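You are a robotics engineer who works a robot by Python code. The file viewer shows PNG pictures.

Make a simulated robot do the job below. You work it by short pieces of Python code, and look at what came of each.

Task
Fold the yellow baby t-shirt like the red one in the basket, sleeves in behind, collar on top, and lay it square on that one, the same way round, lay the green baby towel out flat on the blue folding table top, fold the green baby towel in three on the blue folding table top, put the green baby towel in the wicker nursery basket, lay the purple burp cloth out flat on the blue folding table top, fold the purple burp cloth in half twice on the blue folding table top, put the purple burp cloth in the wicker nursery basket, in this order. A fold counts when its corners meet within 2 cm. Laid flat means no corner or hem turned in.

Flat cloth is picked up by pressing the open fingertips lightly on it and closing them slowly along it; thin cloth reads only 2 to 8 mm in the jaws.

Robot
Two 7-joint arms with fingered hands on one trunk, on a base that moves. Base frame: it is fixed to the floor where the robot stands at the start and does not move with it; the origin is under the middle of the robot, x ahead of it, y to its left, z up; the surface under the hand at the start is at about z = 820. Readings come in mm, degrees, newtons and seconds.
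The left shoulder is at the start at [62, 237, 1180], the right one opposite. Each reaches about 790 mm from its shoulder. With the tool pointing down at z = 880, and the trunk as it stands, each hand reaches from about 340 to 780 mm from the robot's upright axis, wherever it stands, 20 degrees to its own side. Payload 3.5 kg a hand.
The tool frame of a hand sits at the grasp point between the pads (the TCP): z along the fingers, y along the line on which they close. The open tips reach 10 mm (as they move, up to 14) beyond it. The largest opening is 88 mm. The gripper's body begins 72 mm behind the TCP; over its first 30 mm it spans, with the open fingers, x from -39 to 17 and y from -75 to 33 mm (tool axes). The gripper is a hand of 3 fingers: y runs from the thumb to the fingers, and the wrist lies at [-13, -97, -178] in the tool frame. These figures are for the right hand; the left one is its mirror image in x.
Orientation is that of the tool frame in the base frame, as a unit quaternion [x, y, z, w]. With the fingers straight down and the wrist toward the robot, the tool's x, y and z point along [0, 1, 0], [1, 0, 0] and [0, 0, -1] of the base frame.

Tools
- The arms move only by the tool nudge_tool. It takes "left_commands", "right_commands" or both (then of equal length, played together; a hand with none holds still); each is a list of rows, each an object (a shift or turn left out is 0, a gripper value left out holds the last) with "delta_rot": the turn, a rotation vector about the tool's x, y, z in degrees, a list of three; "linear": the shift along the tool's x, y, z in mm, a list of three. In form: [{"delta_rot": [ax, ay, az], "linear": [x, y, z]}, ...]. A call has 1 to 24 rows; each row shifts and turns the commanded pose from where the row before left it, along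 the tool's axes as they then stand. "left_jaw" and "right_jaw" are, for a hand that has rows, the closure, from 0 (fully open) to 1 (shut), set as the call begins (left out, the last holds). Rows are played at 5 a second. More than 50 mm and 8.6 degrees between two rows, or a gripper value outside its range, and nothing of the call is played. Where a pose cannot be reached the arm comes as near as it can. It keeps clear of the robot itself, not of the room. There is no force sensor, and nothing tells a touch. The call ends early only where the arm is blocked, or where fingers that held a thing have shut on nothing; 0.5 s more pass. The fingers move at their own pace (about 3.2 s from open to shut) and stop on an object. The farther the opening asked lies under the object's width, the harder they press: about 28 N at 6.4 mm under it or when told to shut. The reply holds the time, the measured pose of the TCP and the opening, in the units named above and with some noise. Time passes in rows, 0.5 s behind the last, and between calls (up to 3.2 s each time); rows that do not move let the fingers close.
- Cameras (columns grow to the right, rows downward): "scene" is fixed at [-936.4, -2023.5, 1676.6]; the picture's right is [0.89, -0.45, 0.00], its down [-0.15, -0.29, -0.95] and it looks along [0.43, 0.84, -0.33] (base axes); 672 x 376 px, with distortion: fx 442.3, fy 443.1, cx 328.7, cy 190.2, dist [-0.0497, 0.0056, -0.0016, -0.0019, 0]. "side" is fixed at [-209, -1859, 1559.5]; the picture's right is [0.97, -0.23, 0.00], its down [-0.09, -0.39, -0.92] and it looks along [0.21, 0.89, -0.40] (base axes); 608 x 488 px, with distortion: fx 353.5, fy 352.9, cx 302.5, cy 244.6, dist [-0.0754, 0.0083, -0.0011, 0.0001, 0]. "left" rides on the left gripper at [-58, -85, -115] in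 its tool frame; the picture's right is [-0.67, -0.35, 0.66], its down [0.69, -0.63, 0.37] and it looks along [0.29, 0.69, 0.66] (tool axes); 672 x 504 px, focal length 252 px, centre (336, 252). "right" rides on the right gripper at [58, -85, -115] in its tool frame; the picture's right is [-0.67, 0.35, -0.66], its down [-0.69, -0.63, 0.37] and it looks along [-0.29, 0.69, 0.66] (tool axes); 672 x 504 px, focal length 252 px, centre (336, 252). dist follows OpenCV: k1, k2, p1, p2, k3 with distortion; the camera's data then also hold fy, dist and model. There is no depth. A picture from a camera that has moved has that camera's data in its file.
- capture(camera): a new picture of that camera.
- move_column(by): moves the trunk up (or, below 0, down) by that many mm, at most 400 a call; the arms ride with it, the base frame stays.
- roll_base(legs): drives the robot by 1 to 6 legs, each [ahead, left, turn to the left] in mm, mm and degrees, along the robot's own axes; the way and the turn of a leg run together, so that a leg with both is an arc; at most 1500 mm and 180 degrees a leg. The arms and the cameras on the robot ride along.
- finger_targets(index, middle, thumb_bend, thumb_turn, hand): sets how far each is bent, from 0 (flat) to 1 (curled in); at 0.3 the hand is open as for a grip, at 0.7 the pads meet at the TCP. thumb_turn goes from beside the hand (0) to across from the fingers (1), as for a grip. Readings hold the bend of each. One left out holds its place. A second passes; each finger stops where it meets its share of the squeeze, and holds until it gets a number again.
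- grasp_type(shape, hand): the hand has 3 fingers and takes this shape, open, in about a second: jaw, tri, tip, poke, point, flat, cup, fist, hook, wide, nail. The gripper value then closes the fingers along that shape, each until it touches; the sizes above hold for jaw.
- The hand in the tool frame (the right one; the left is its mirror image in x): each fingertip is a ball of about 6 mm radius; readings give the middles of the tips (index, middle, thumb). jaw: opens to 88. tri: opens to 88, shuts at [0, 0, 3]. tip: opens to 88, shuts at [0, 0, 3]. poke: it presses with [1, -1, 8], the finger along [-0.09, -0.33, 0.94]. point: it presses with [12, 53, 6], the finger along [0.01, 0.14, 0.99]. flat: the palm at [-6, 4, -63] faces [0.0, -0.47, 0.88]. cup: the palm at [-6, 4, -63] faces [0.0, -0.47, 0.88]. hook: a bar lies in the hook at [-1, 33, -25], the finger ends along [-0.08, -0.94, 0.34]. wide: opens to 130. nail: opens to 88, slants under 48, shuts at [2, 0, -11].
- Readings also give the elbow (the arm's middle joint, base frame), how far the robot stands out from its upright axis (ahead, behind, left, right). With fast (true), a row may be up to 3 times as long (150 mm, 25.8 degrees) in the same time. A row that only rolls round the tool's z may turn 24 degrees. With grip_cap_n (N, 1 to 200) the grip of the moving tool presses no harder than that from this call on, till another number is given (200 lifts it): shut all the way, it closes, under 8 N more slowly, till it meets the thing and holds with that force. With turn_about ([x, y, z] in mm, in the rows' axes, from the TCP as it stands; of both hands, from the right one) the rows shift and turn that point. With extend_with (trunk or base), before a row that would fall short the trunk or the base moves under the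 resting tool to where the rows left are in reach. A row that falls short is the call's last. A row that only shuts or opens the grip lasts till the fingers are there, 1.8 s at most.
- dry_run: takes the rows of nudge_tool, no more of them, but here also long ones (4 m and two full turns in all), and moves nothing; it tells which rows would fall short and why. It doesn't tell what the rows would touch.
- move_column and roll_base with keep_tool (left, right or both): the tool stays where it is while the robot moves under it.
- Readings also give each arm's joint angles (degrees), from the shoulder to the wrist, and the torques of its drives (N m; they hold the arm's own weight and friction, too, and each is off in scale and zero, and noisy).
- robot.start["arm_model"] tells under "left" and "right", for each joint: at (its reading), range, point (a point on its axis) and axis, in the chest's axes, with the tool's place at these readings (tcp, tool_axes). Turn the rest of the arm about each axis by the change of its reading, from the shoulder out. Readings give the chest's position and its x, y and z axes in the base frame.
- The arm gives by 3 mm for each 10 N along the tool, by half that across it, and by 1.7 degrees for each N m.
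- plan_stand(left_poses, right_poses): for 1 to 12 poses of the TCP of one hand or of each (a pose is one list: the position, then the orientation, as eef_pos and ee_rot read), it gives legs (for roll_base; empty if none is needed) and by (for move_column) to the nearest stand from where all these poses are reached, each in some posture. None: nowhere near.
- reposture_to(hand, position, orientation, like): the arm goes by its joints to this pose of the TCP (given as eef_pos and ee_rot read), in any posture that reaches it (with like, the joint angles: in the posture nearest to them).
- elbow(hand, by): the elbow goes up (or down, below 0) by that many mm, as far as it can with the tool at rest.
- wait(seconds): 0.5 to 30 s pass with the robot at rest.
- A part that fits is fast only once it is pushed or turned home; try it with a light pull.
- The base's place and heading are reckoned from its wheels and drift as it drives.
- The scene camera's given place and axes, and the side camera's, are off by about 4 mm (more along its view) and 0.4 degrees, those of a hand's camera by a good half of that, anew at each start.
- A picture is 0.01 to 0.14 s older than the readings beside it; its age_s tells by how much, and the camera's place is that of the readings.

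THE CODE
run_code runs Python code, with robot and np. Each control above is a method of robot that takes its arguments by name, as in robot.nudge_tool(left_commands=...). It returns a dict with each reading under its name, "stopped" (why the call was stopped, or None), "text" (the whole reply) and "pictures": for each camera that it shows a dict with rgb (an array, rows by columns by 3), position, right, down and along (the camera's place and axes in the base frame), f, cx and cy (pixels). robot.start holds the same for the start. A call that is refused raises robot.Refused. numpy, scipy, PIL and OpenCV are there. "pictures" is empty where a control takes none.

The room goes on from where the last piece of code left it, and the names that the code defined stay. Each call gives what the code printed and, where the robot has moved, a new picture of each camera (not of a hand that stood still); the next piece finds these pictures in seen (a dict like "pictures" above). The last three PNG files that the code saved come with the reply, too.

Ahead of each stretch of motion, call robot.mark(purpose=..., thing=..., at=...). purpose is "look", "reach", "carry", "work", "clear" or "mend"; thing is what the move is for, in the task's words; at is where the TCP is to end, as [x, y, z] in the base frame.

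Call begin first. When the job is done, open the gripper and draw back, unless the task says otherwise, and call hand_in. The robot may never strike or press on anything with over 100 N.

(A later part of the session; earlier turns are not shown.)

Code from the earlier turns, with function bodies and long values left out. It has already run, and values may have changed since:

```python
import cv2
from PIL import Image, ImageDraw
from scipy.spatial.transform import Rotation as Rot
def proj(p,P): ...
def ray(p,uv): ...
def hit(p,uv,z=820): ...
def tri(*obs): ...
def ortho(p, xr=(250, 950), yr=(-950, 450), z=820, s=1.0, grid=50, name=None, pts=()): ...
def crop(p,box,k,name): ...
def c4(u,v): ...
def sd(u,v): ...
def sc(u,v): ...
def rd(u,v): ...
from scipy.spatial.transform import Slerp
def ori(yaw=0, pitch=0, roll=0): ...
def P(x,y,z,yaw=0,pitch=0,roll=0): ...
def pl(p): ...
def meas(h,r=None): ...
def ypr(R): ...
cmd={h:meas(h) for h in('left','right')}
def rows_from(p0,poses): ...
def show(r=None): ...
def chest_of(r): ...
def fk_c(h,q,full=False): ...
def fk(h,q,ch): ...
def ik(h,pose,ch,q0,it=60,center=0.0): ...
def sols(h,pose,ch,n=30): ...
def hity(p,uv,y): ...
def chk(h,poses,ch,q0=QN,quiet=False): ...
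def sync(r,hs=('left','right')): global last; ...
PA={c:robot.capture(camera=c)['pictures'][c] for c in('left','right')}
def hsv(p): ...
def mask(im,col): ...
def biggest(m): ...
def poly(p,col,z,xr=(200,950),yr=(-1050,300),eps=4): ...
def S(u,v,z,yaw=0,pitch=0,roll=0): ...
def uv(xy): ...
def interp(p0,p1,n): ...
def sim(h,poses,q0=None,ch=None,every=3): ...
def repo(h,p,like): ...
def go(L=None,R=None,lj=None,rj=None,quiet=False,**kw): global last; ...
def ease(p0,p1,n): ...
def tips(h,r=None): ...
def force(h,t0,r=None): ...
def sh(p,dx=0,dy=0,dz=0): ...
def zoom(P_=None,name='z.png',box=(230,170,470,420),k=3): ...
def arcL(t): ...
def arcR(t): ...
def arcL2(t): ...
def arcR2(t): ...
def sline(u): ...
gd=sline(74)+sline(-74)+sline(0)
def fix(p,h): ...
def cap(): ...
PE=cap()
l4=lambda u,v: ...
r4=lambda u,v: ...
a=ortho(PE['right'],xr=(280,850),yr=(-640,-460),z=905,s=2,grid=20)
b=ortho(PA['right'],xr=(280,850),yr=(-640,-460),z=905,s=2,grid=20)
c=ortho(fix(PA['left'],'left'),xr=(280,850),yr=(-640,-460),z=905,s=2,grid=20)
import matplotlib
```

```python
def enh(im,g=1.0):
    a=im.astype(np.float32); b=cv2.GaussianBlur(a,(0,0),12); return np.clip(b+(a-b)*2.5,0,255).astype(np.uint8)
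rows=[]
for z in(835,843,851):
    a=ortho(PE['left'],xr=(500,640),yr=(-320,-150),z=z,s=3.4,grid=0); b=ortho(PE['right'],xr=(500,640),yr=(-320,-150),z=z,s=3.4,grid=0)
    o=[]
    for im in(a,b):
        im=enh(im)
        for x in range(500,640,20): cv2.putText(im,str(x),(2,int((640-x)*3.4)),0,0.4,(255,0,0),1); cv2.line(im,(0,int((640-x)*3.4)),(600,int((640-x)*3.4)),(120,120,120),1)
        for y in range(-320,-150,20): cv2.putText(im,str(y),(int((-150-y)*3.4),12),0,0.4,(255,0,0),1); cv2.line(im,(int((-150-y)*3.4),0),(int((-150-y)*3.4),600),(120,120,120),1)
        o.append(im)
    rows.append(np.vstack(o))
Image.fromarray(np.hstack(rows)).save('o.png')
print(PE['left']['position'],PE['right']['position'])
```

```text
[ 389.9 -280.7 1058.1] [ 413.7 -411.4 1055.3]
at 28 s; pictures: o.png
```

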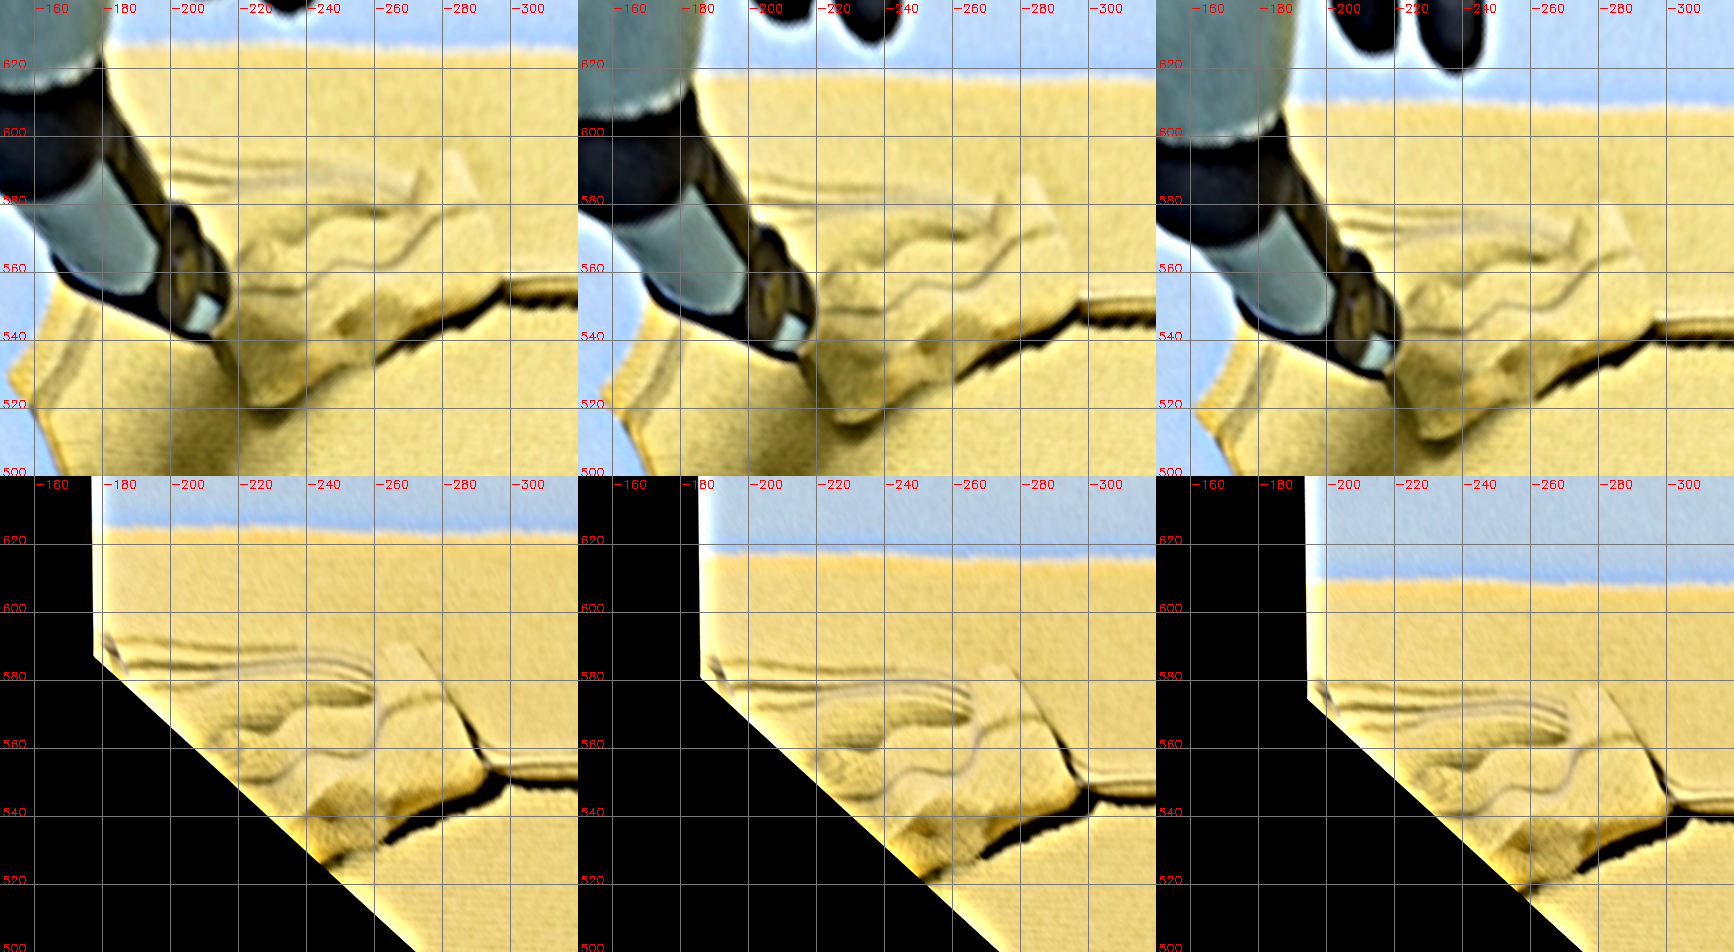

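```python
def spline(ps,n=None,step=22,rstep=6.5,smooth=True):
    """smooth path through poses ps (first = start, not emitted)"""
    from scipy.interpolate import PchipInterpolator
    X=np.array([p[0] for p in ps]); 
    d=np.array([max(np.linalg.norm(ps[i+1][0]-ps[i][0])/step,np.degrees((ps[i][1].inv()*ps[i+1][1]).magnitude())/rstep,0.3) for i in range(len(ps)-1)])
    s=np.r_[0,np.cumsum(d)]; n=n or int(np.ceil(s[-1]*1.15))
    t=np.arange(1,n+1)/n
    if smooth: t=0.7*t+0.3*t*t*(3-2*t)
    t=np.clip(t*s[-1],0,s[-1]); f=PchipInterpolator(s,X); sl=Slerp(s,Rot.concatenate([p[1] for p in ps]))
    return [(f(a),sl(a)) for a in t]
robot.mark(purpose='mend',thing='yellow baby t-shirt',at=[560,-253,845])
gl=P(561,-254,845,20); gr=P(585,-480,846,-3)
L=spline([cmd['left'],sh(gl,0,0,35),gl],11); Rr=spline([cmd['right'],sh(gr,0,0,35),gr],11)
go(L,Rr)
_=zoom()
```

```text
t 31.1 stopped None base [43.8, -357.2, 0.1] chest [79.5, -357.4, 1101.3]
  left [ 561.1 -254.3  845.3] [20.1 -0.1  0.2] err [ 0.1 -0.3  0.3] w 33.8 q [  89.   48.  -84.  114.   82. -109.  145.] elb [414.0, -1.0, 1093.0]
  right [ 585.2 -480.7  846.1] [-3.1 -0.2 -0.1] err [ 0.2 -0.7  0.1] w 34.5 q [ 94.  56. -92. 113.  70. -82. 118.] elb [398.0, -744.0, 1126.0]
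at 31 s; pictures: scene, right, left, side, z.png
```

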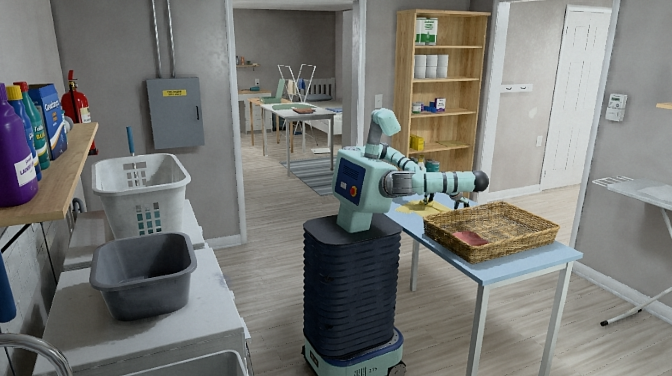

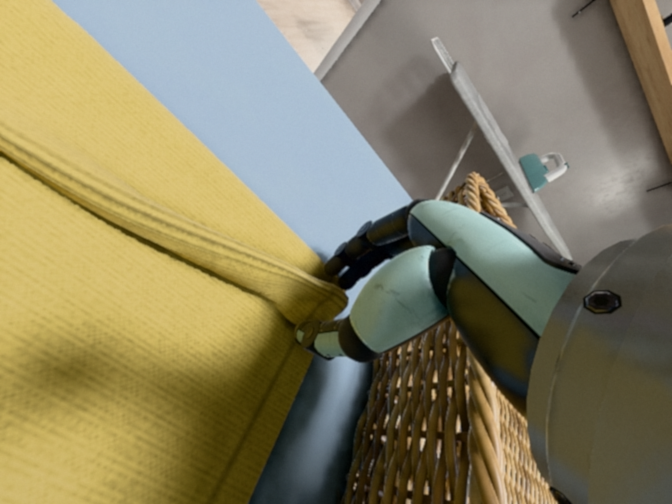

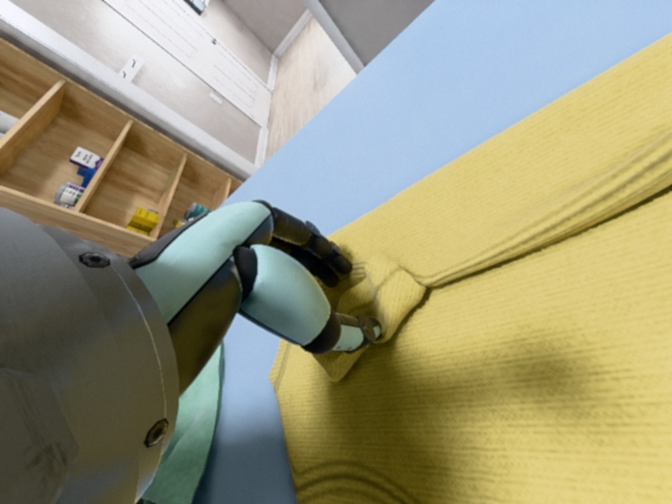

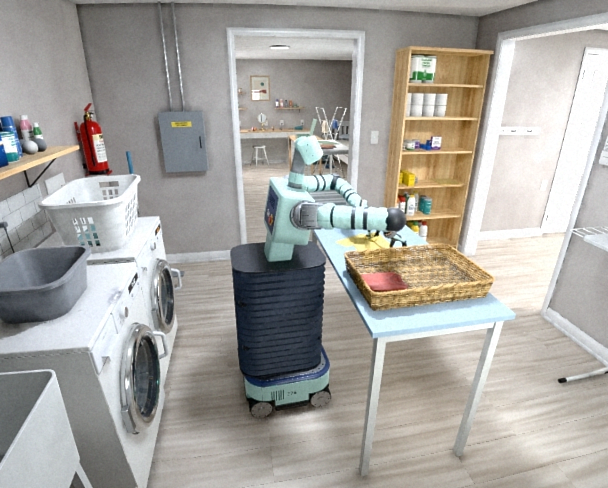

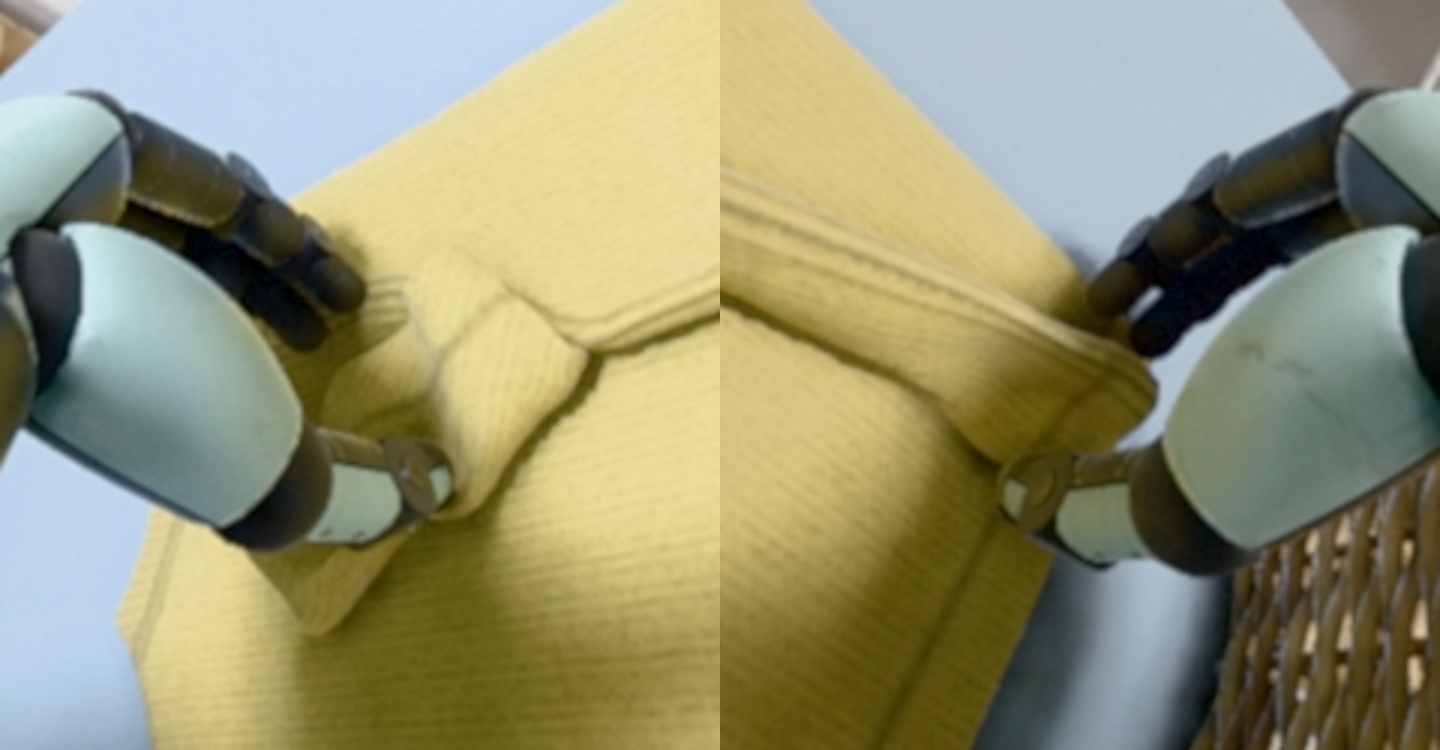

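```python
PF=cap()
def grid(im,xr,yr,s,g=20):
    im=im.copy()
    for x in range(xr[0],xr[1],g): cv2.putText(im,str(x),(2,int((xr[1]-x)*s)),0,0.4,(255,0,0),1); cv2.line(im,(0,int((xr[1]-x)*s)),(3000,int((xr[1]-x)*s)),(120,120,120),1)
    for y in range(yr[0],yr[1],g): cv2.putText(im,str(y),(int((yr[1]-y)*s),12),0,0.4,(255,0,0),1); cv2.line(im,(int((yr[1]-y)*s),0),(int((yr[1]-y)*s),3000),(120,120,120),1)
    return im
def cmpz(views,zs,xr,yr,s,name='o.png',pts=()):
    cols=[np.vstack([grid(enh(ortho(p,xr,yr,z,s,0,pts=pts)),xr,yr,s) for p in views]) for z in zs]
    Image.fromarray(np.hstack(cols)).save(name)
cmpz([PE['left'],PF['left']],(828,834,840),(520,640),(-320,-200),4.5,pts=tips('left'))
```

```text
at 31 s; pictures: o.png
```

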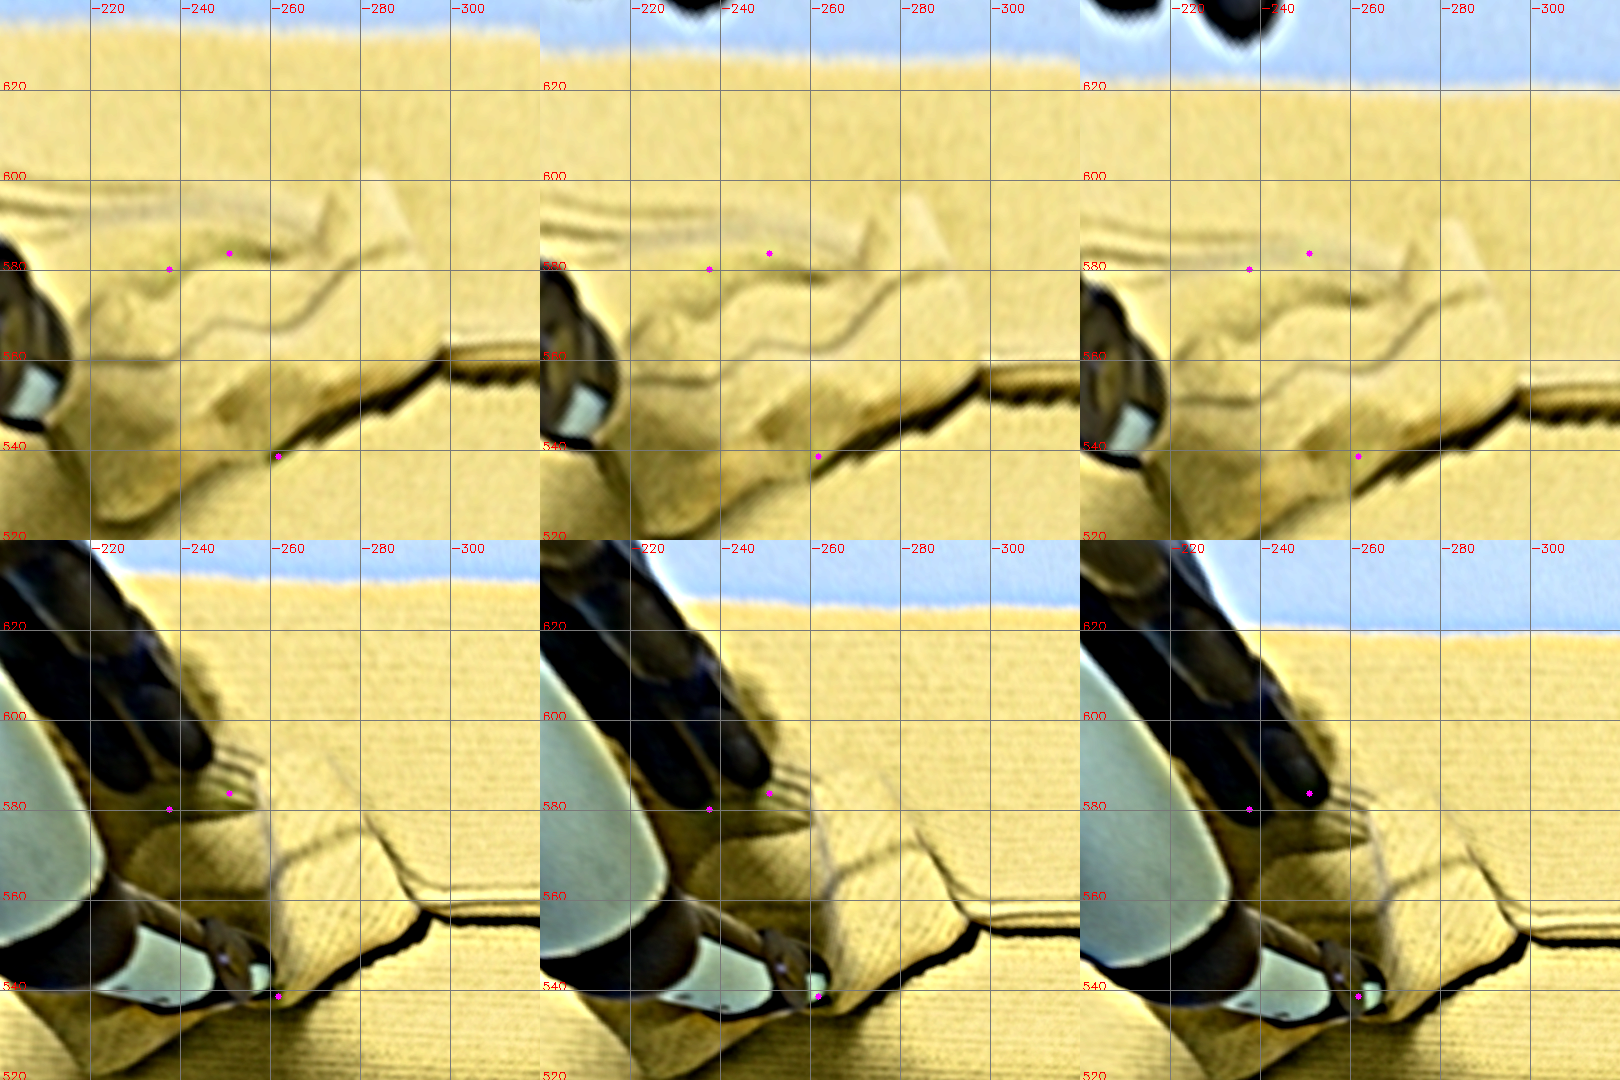

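```python
go([sh(cmd['left'],0,0,-4)]*7,[sh(cmd['right'],0,0,-1)]*7,lj=1,rj=1)
_=zoom()
```

```text
t 33.2 stopped None base [43.8, -357.2, 0.1] chest [79.4, -357.4, 1101.3]
  left [ 561.4 -254.1  841.9] [20.1 -0.1  0.2] err [ 0.4 -0.1  0.9] w 0.0 q [  89.   48.  -84.  114.   81. -108.  145.] elb [414.0, -1.0, 1090.0]
  right [ 585.2 -480.4  845.3] [-3.1 -0.2 -0. ] err [ 0.2 -0.4  0.3] w 0.0 q [ 94.  56. -92. 113.  70. -81. 118.] elb [398.0, -743.0, 1125.0]
at 33 s; pictures: scene, right, left, side, z.png
```

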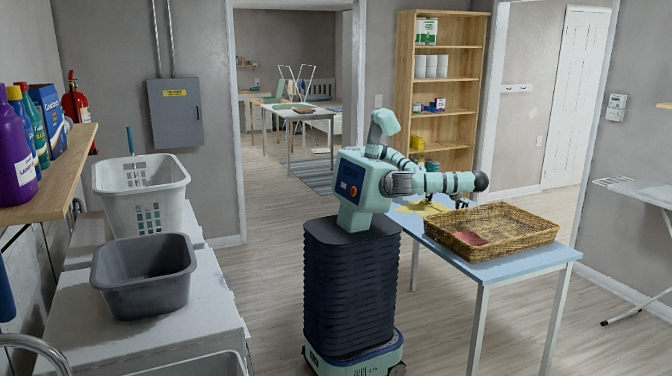

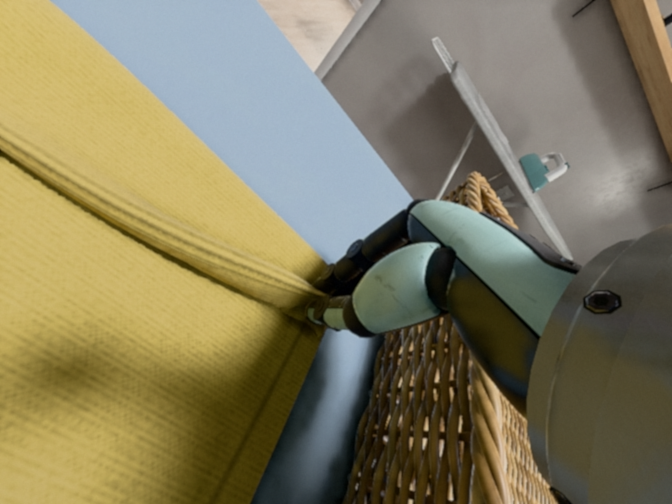

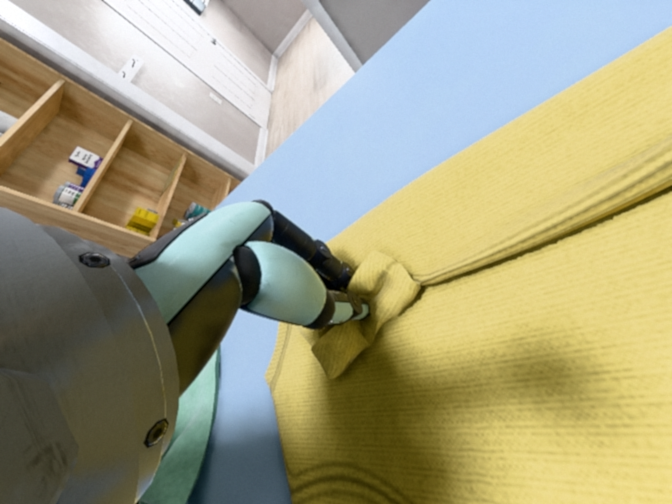

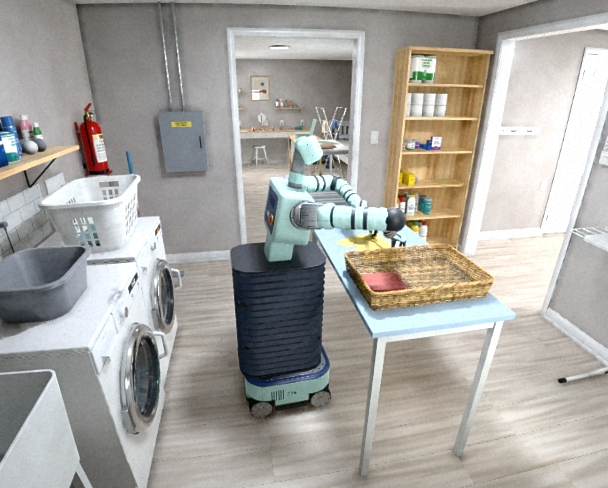

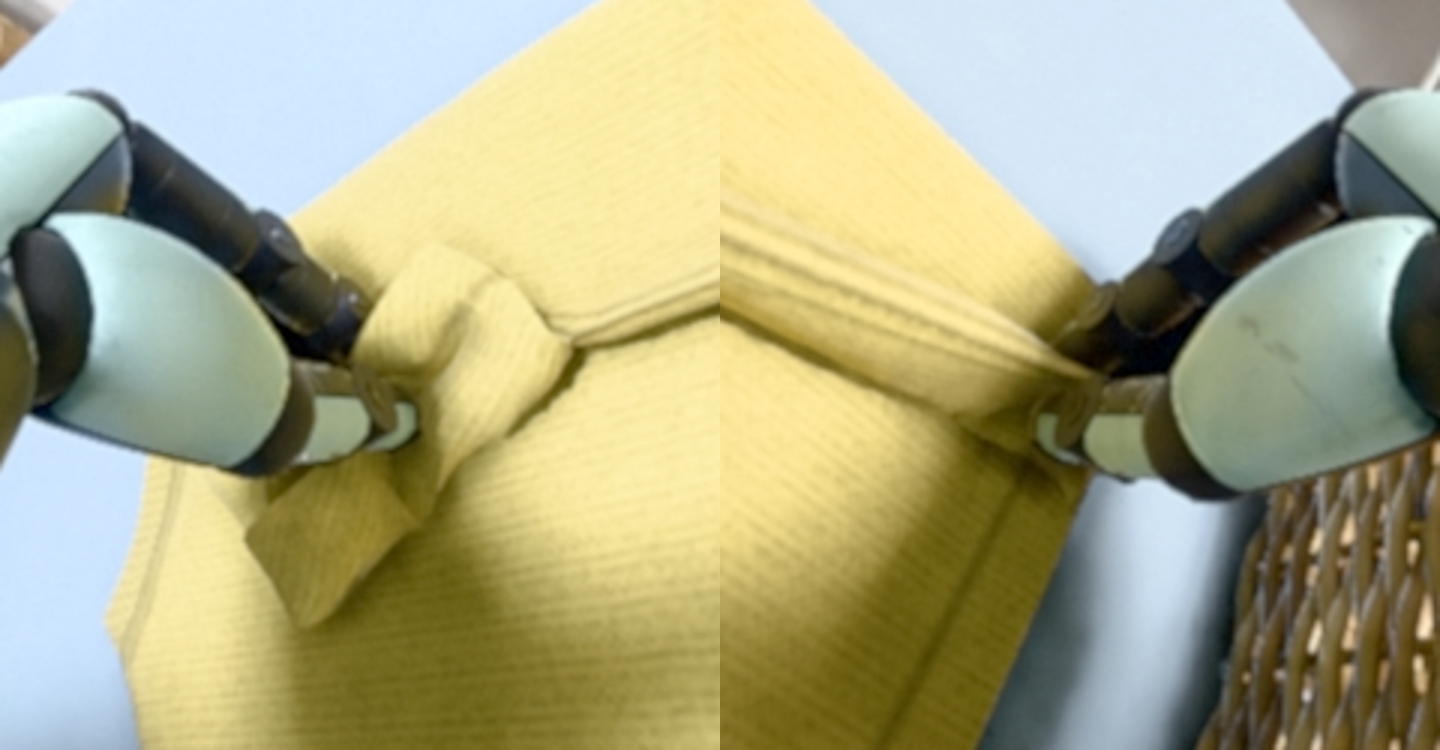

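```python
O=np.array([583.5,-144.5]); gd=sline(74)+sline(-74)+sline(0)
print(uv(cmd['left'][0]),uv(cmd['right'][0]))
L=spline([cmd['left'],S(15,112,885,12),S(85,115,912,-5,-8)],8); Rr=spline([cmd['right'],S(48,337,862,0),S(86,337,868,0,-10)],8)
go(L,Rr)
PF=cap(); zoom(PF)
cmpz([PF['left'],PF['right']],(823,),(420,720),(-540,-100),2.2,pts=gd)
```

```text
[-16.  110.6] [ 21.4 334.8]
t 35.8 stopped None base [43.8, -357.2, 0.1] chest [80.2, -357.4, 1101.3]
  left [ 662.1 -264.4  911.6] [-8.4 -8.1 -0.1] err [ 0.6 -0.1 -0.4] w 0.0 q [ 91.  46. -70.  87.  91. -85.  80.] elb [418.0, -10.0, 1106.0]
  right [ 649.5 -486.   868.6] [-3.4 -9.8  0.1] err [0.1 0.  0.6] w 0.0 q [ 97.  51. -88.  91.  90. -76.  93.] elb [411.0, -718.0, 1133.0]
at 36 s; pictures: scene, right, left, side, z.png, o.png
```

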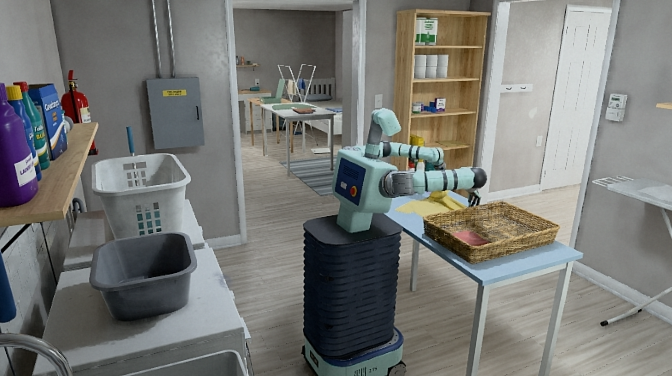

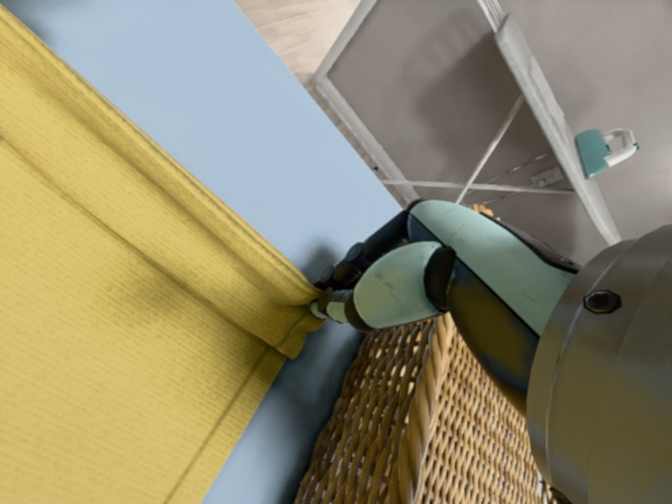

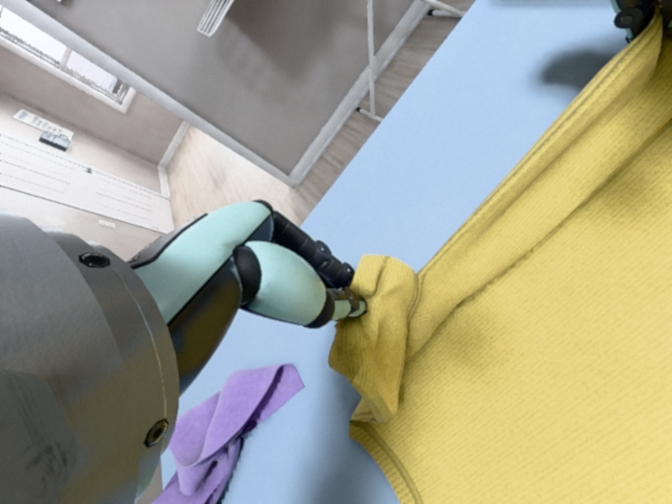

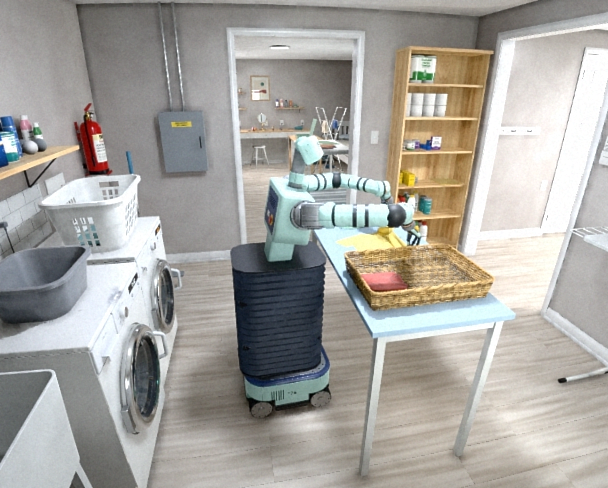

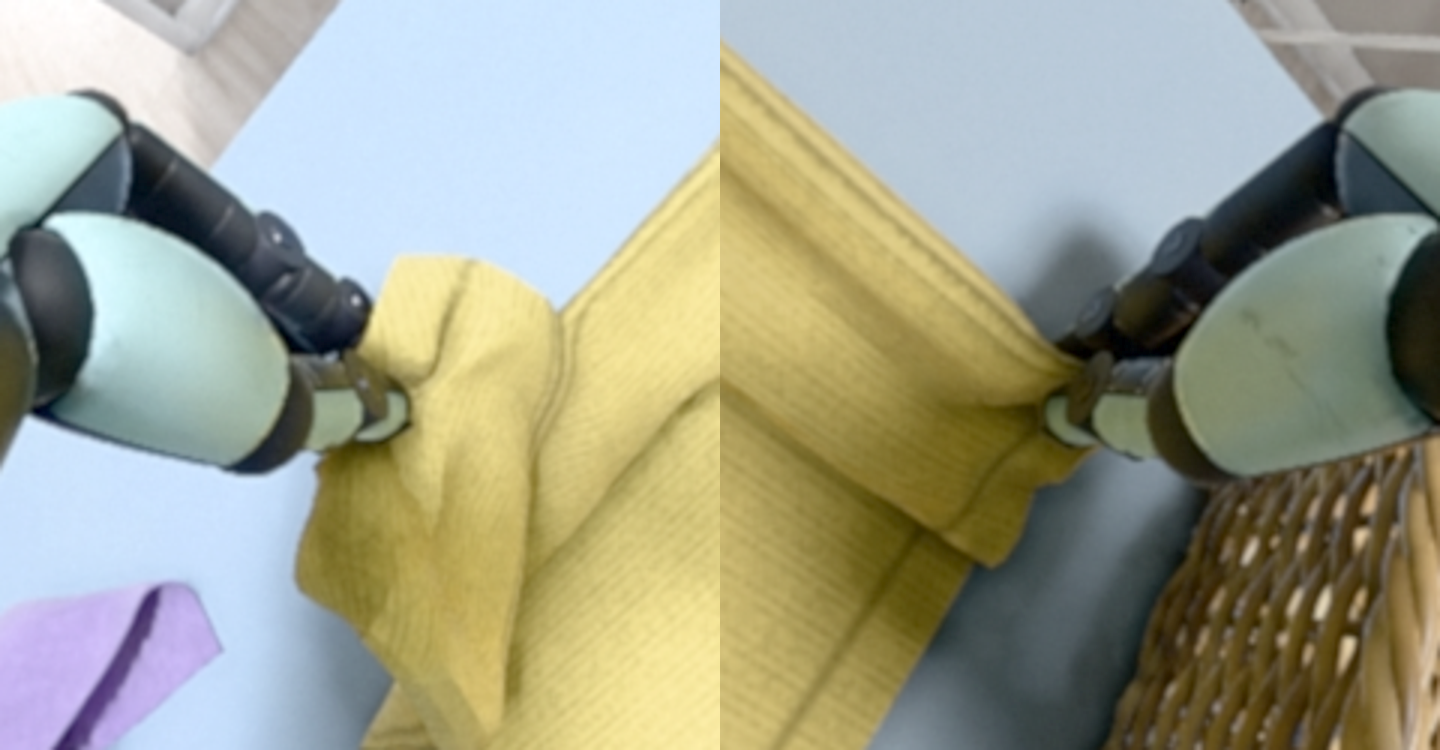

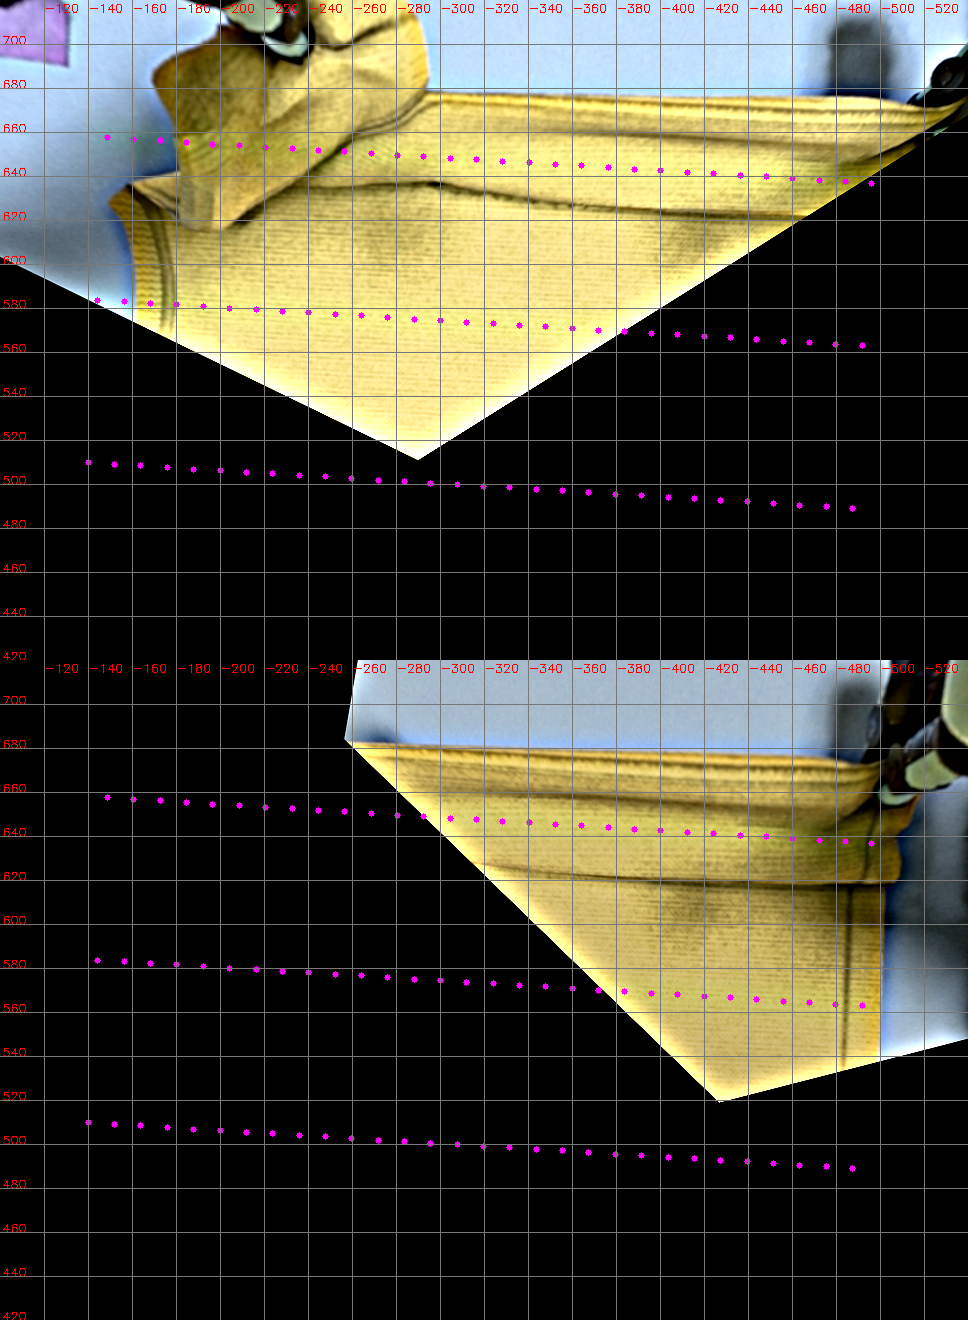

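```python
L=spline([cmd['left'],S(140,118,905,-20,-15)],5); Rr=spline([cmd['right'],S(110,337,860,0,-18)],5)
go(L,Rr)
PF=cap(); zoom(PF)
cmpz([PF['left'],PF['right']],(823,),(480,780),(-540,-100),2.2,pts=gd)
```

```text
t 37.4 stopped None base [43.8, -357.2, 0.1] chest [80.6, -357.7, 1101.3]
  left [ 716.8 -271.5  904.5] [-23.2 -15.2  -0. ] err [ 0.5 -0.9 -0.5] w 0.0 q [ 93.  33. -65.  55. 101. -85.  43.] elb [437.0, -78.0, 1095.1]
  right [ 673.6 -488.   860. ] [ -3.3 -17.9  -0. ] err [ 0.3 -0.6  0. ] w 0.0 q [ 96.  44. -86.  74. 102. -79.  79.] elb [423.0, -689.0, 1119.0]
at 37 s; pictures: scene, right, left, side, z.png, o.png
```

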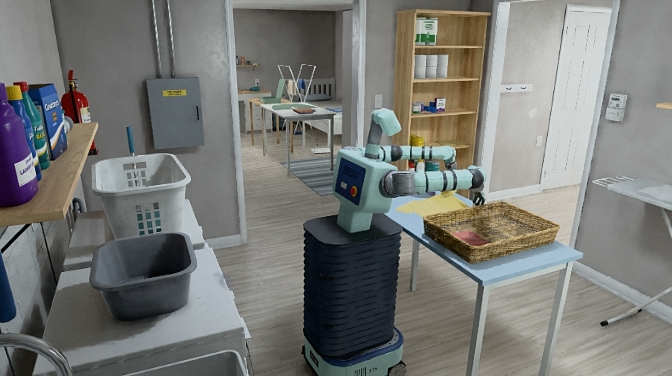

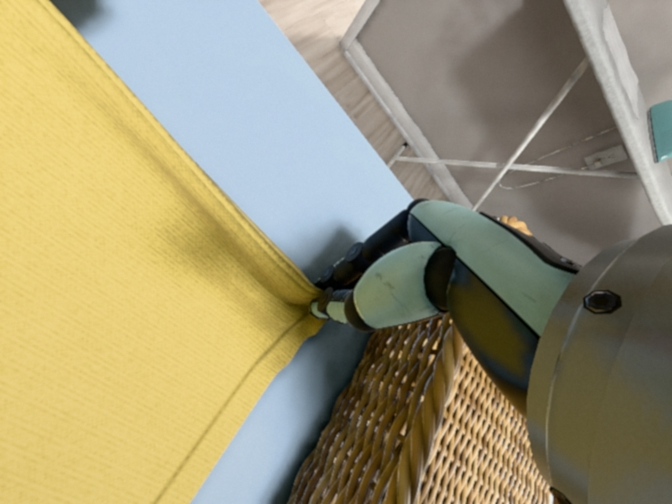

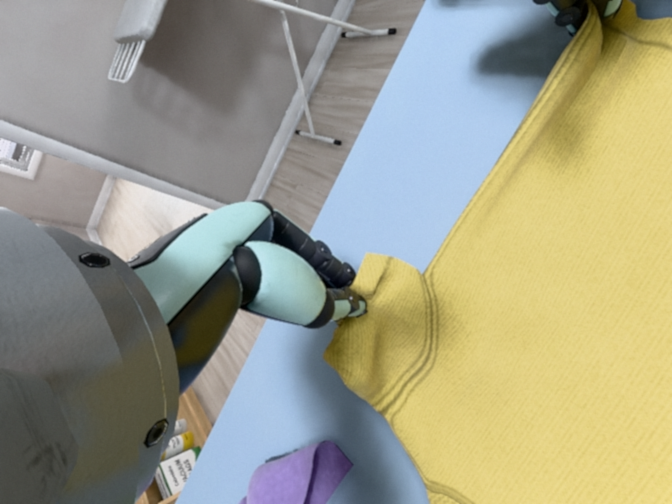

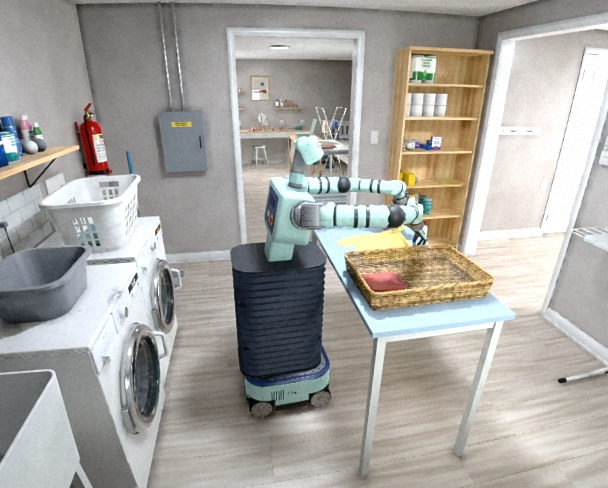

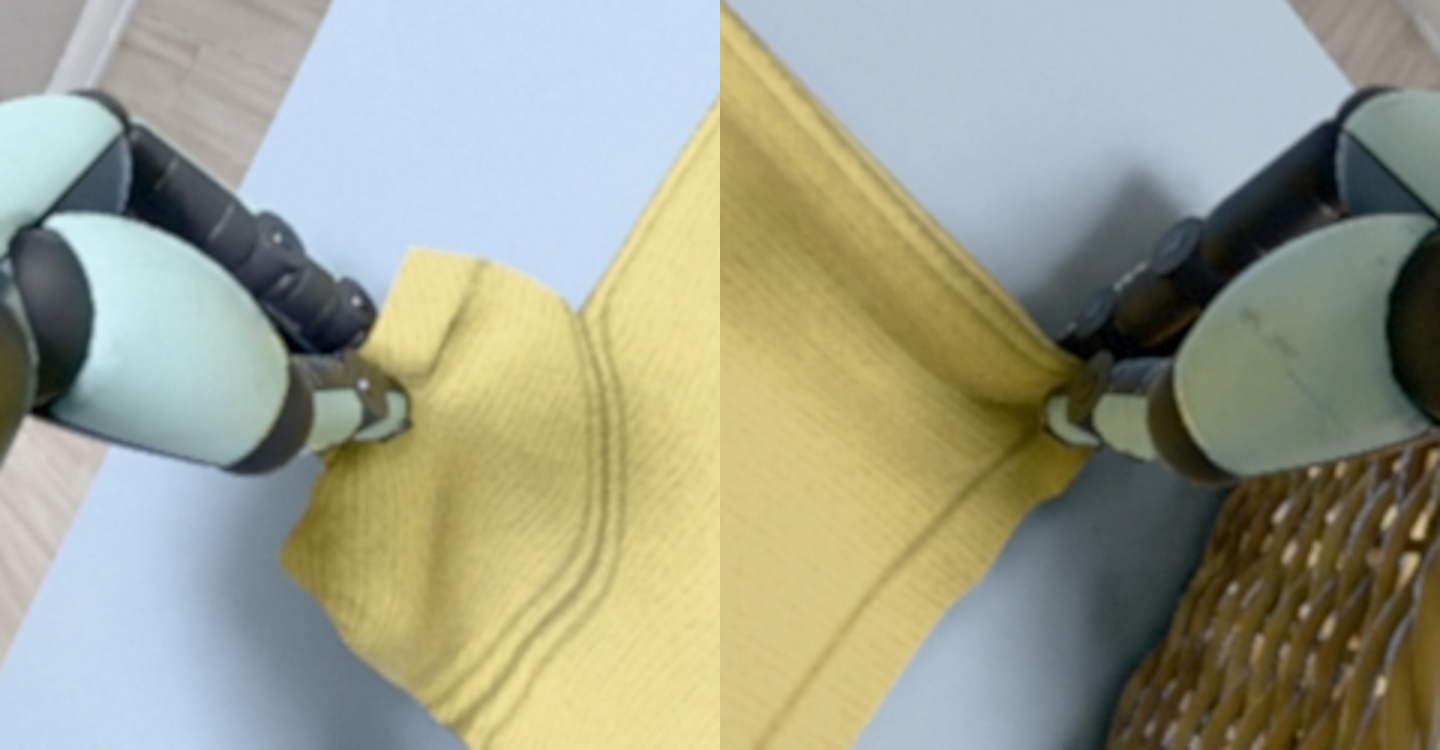

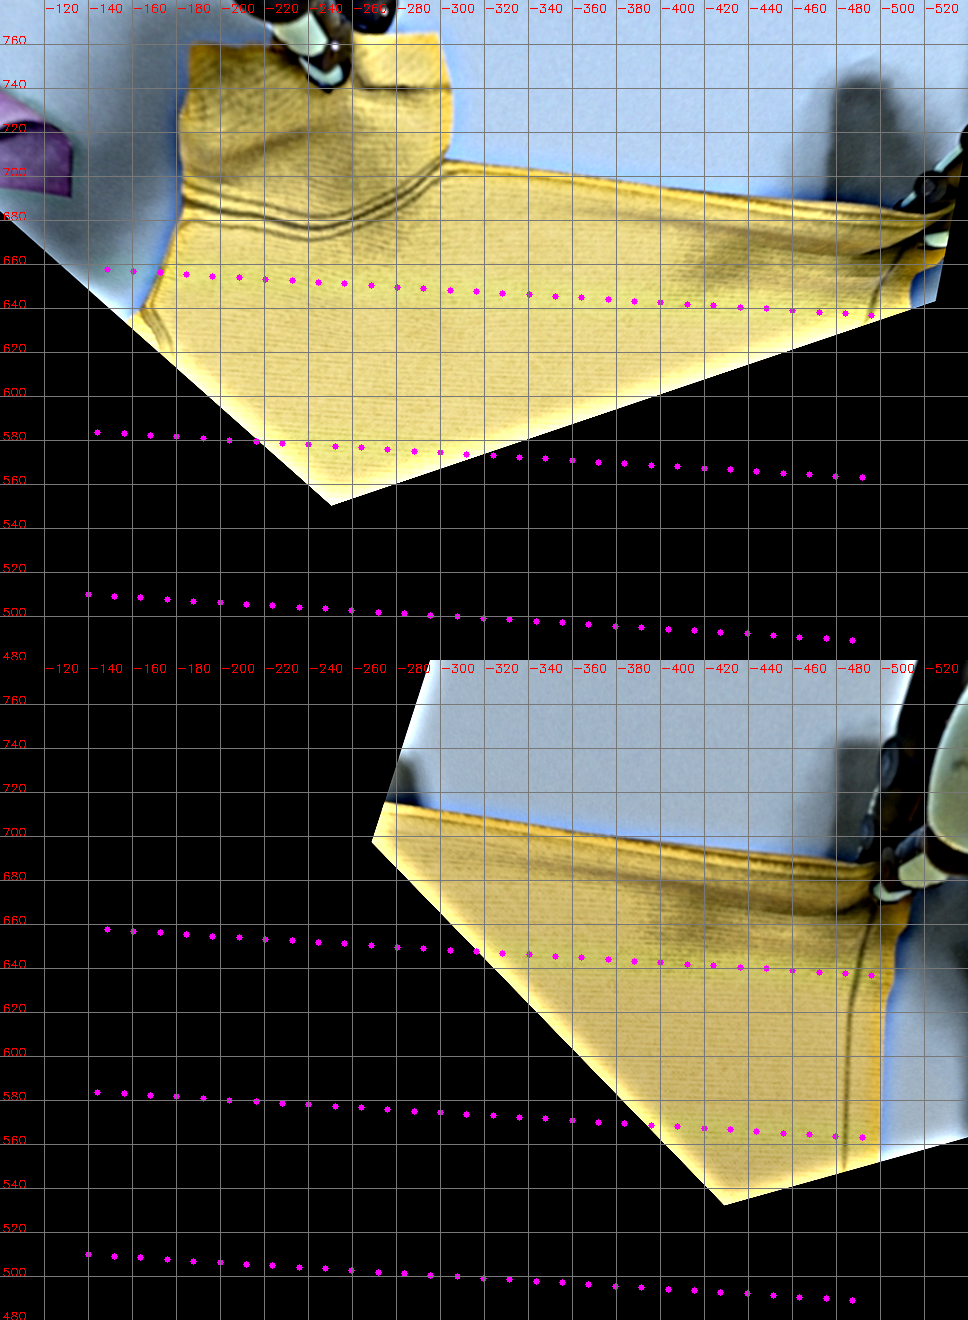

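```python
robot.mark(purpose='work',thing='yellow baby t-shirt',at=[555,-260,845])
KL=[cmd['left'],S(105,118,926,-14,-5),S(66,118,933,-6,7),S(22,118,918,2,20),S(-10,118,884,8,31),S(-22,118,845,10,36)]
KR=[cmd['right'],S(92,337,873,0,-10),S(68,337,879,0,0),S(46,337,870,0,10),S(35,337,855,0,18),S(32,337,843,0,22)]
def spline2(KL,KR,n,s=None,smooth=0.3):
    from scipy.interpolate import PchipInterpolator, CubicSpline
    if s is None:
        d=[max(np.linalg.norm(K[i+1][0]-K[i][0])/25 if True else 0 for K in(KL,KR)) for i in range(len(KL)-1)]
        d2=[max(np.degrees((K[i][1].inv()*K[i+1][1]).magnitude())/7 for K in(KL,KR)) for i in range(len(KL)-1)]
        s=np.r_[0,np.cumsum(np.maximum(np.maximum(d,d2),0.3))]
    s=np.array(s,float); t=np.arange(1,n+1)/n; t=(1-smooth)*t+smooth*t*t*(3-2*t); t=np.clip(t*s[-1],0,s[-1]); out=[]
    for K in(KL,KR):
        f=PchipInterpolator(s,np.array([p[0] for p in K])); sl=Slerp(s,Rot.concatenate([p[1] for p in K])); out.append([(f(a),sl(a)) for a in t])
    return out
L,Rr=spline2(KL,KR,14); go(L,Rr)
PF=cap(); zoom(PF)
cmpz([PF['left'],PF['right']],(834,),(440,740),(-540,-100),2.2,pts=gd)
```

```text
t 41.0 stopped None base [43.8, -357.2, 0.1] chest [78.8, -357.5, 1101.4]
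  left [ 554.4 -261.1  845.2] [ 6.7 36.   0.2] err [-0.1 -0.1  0.2] w 0.0 q [  69.   44.  -84.  125.   33. -127.  147.] elb [382.0, 12.0, 989.0]
  right [ 595.8 -483.6  843.1] [-3.2 22.1 -0.1] err [ 0.3 -0.8  0.1] w 0.0 q [ 88.  54. -96. 120.  43. -95. 139.] elb [397.0, -745.0, 1095.0]
at 41 s; pictures: scene, right, left, side, z.png, o.png
```

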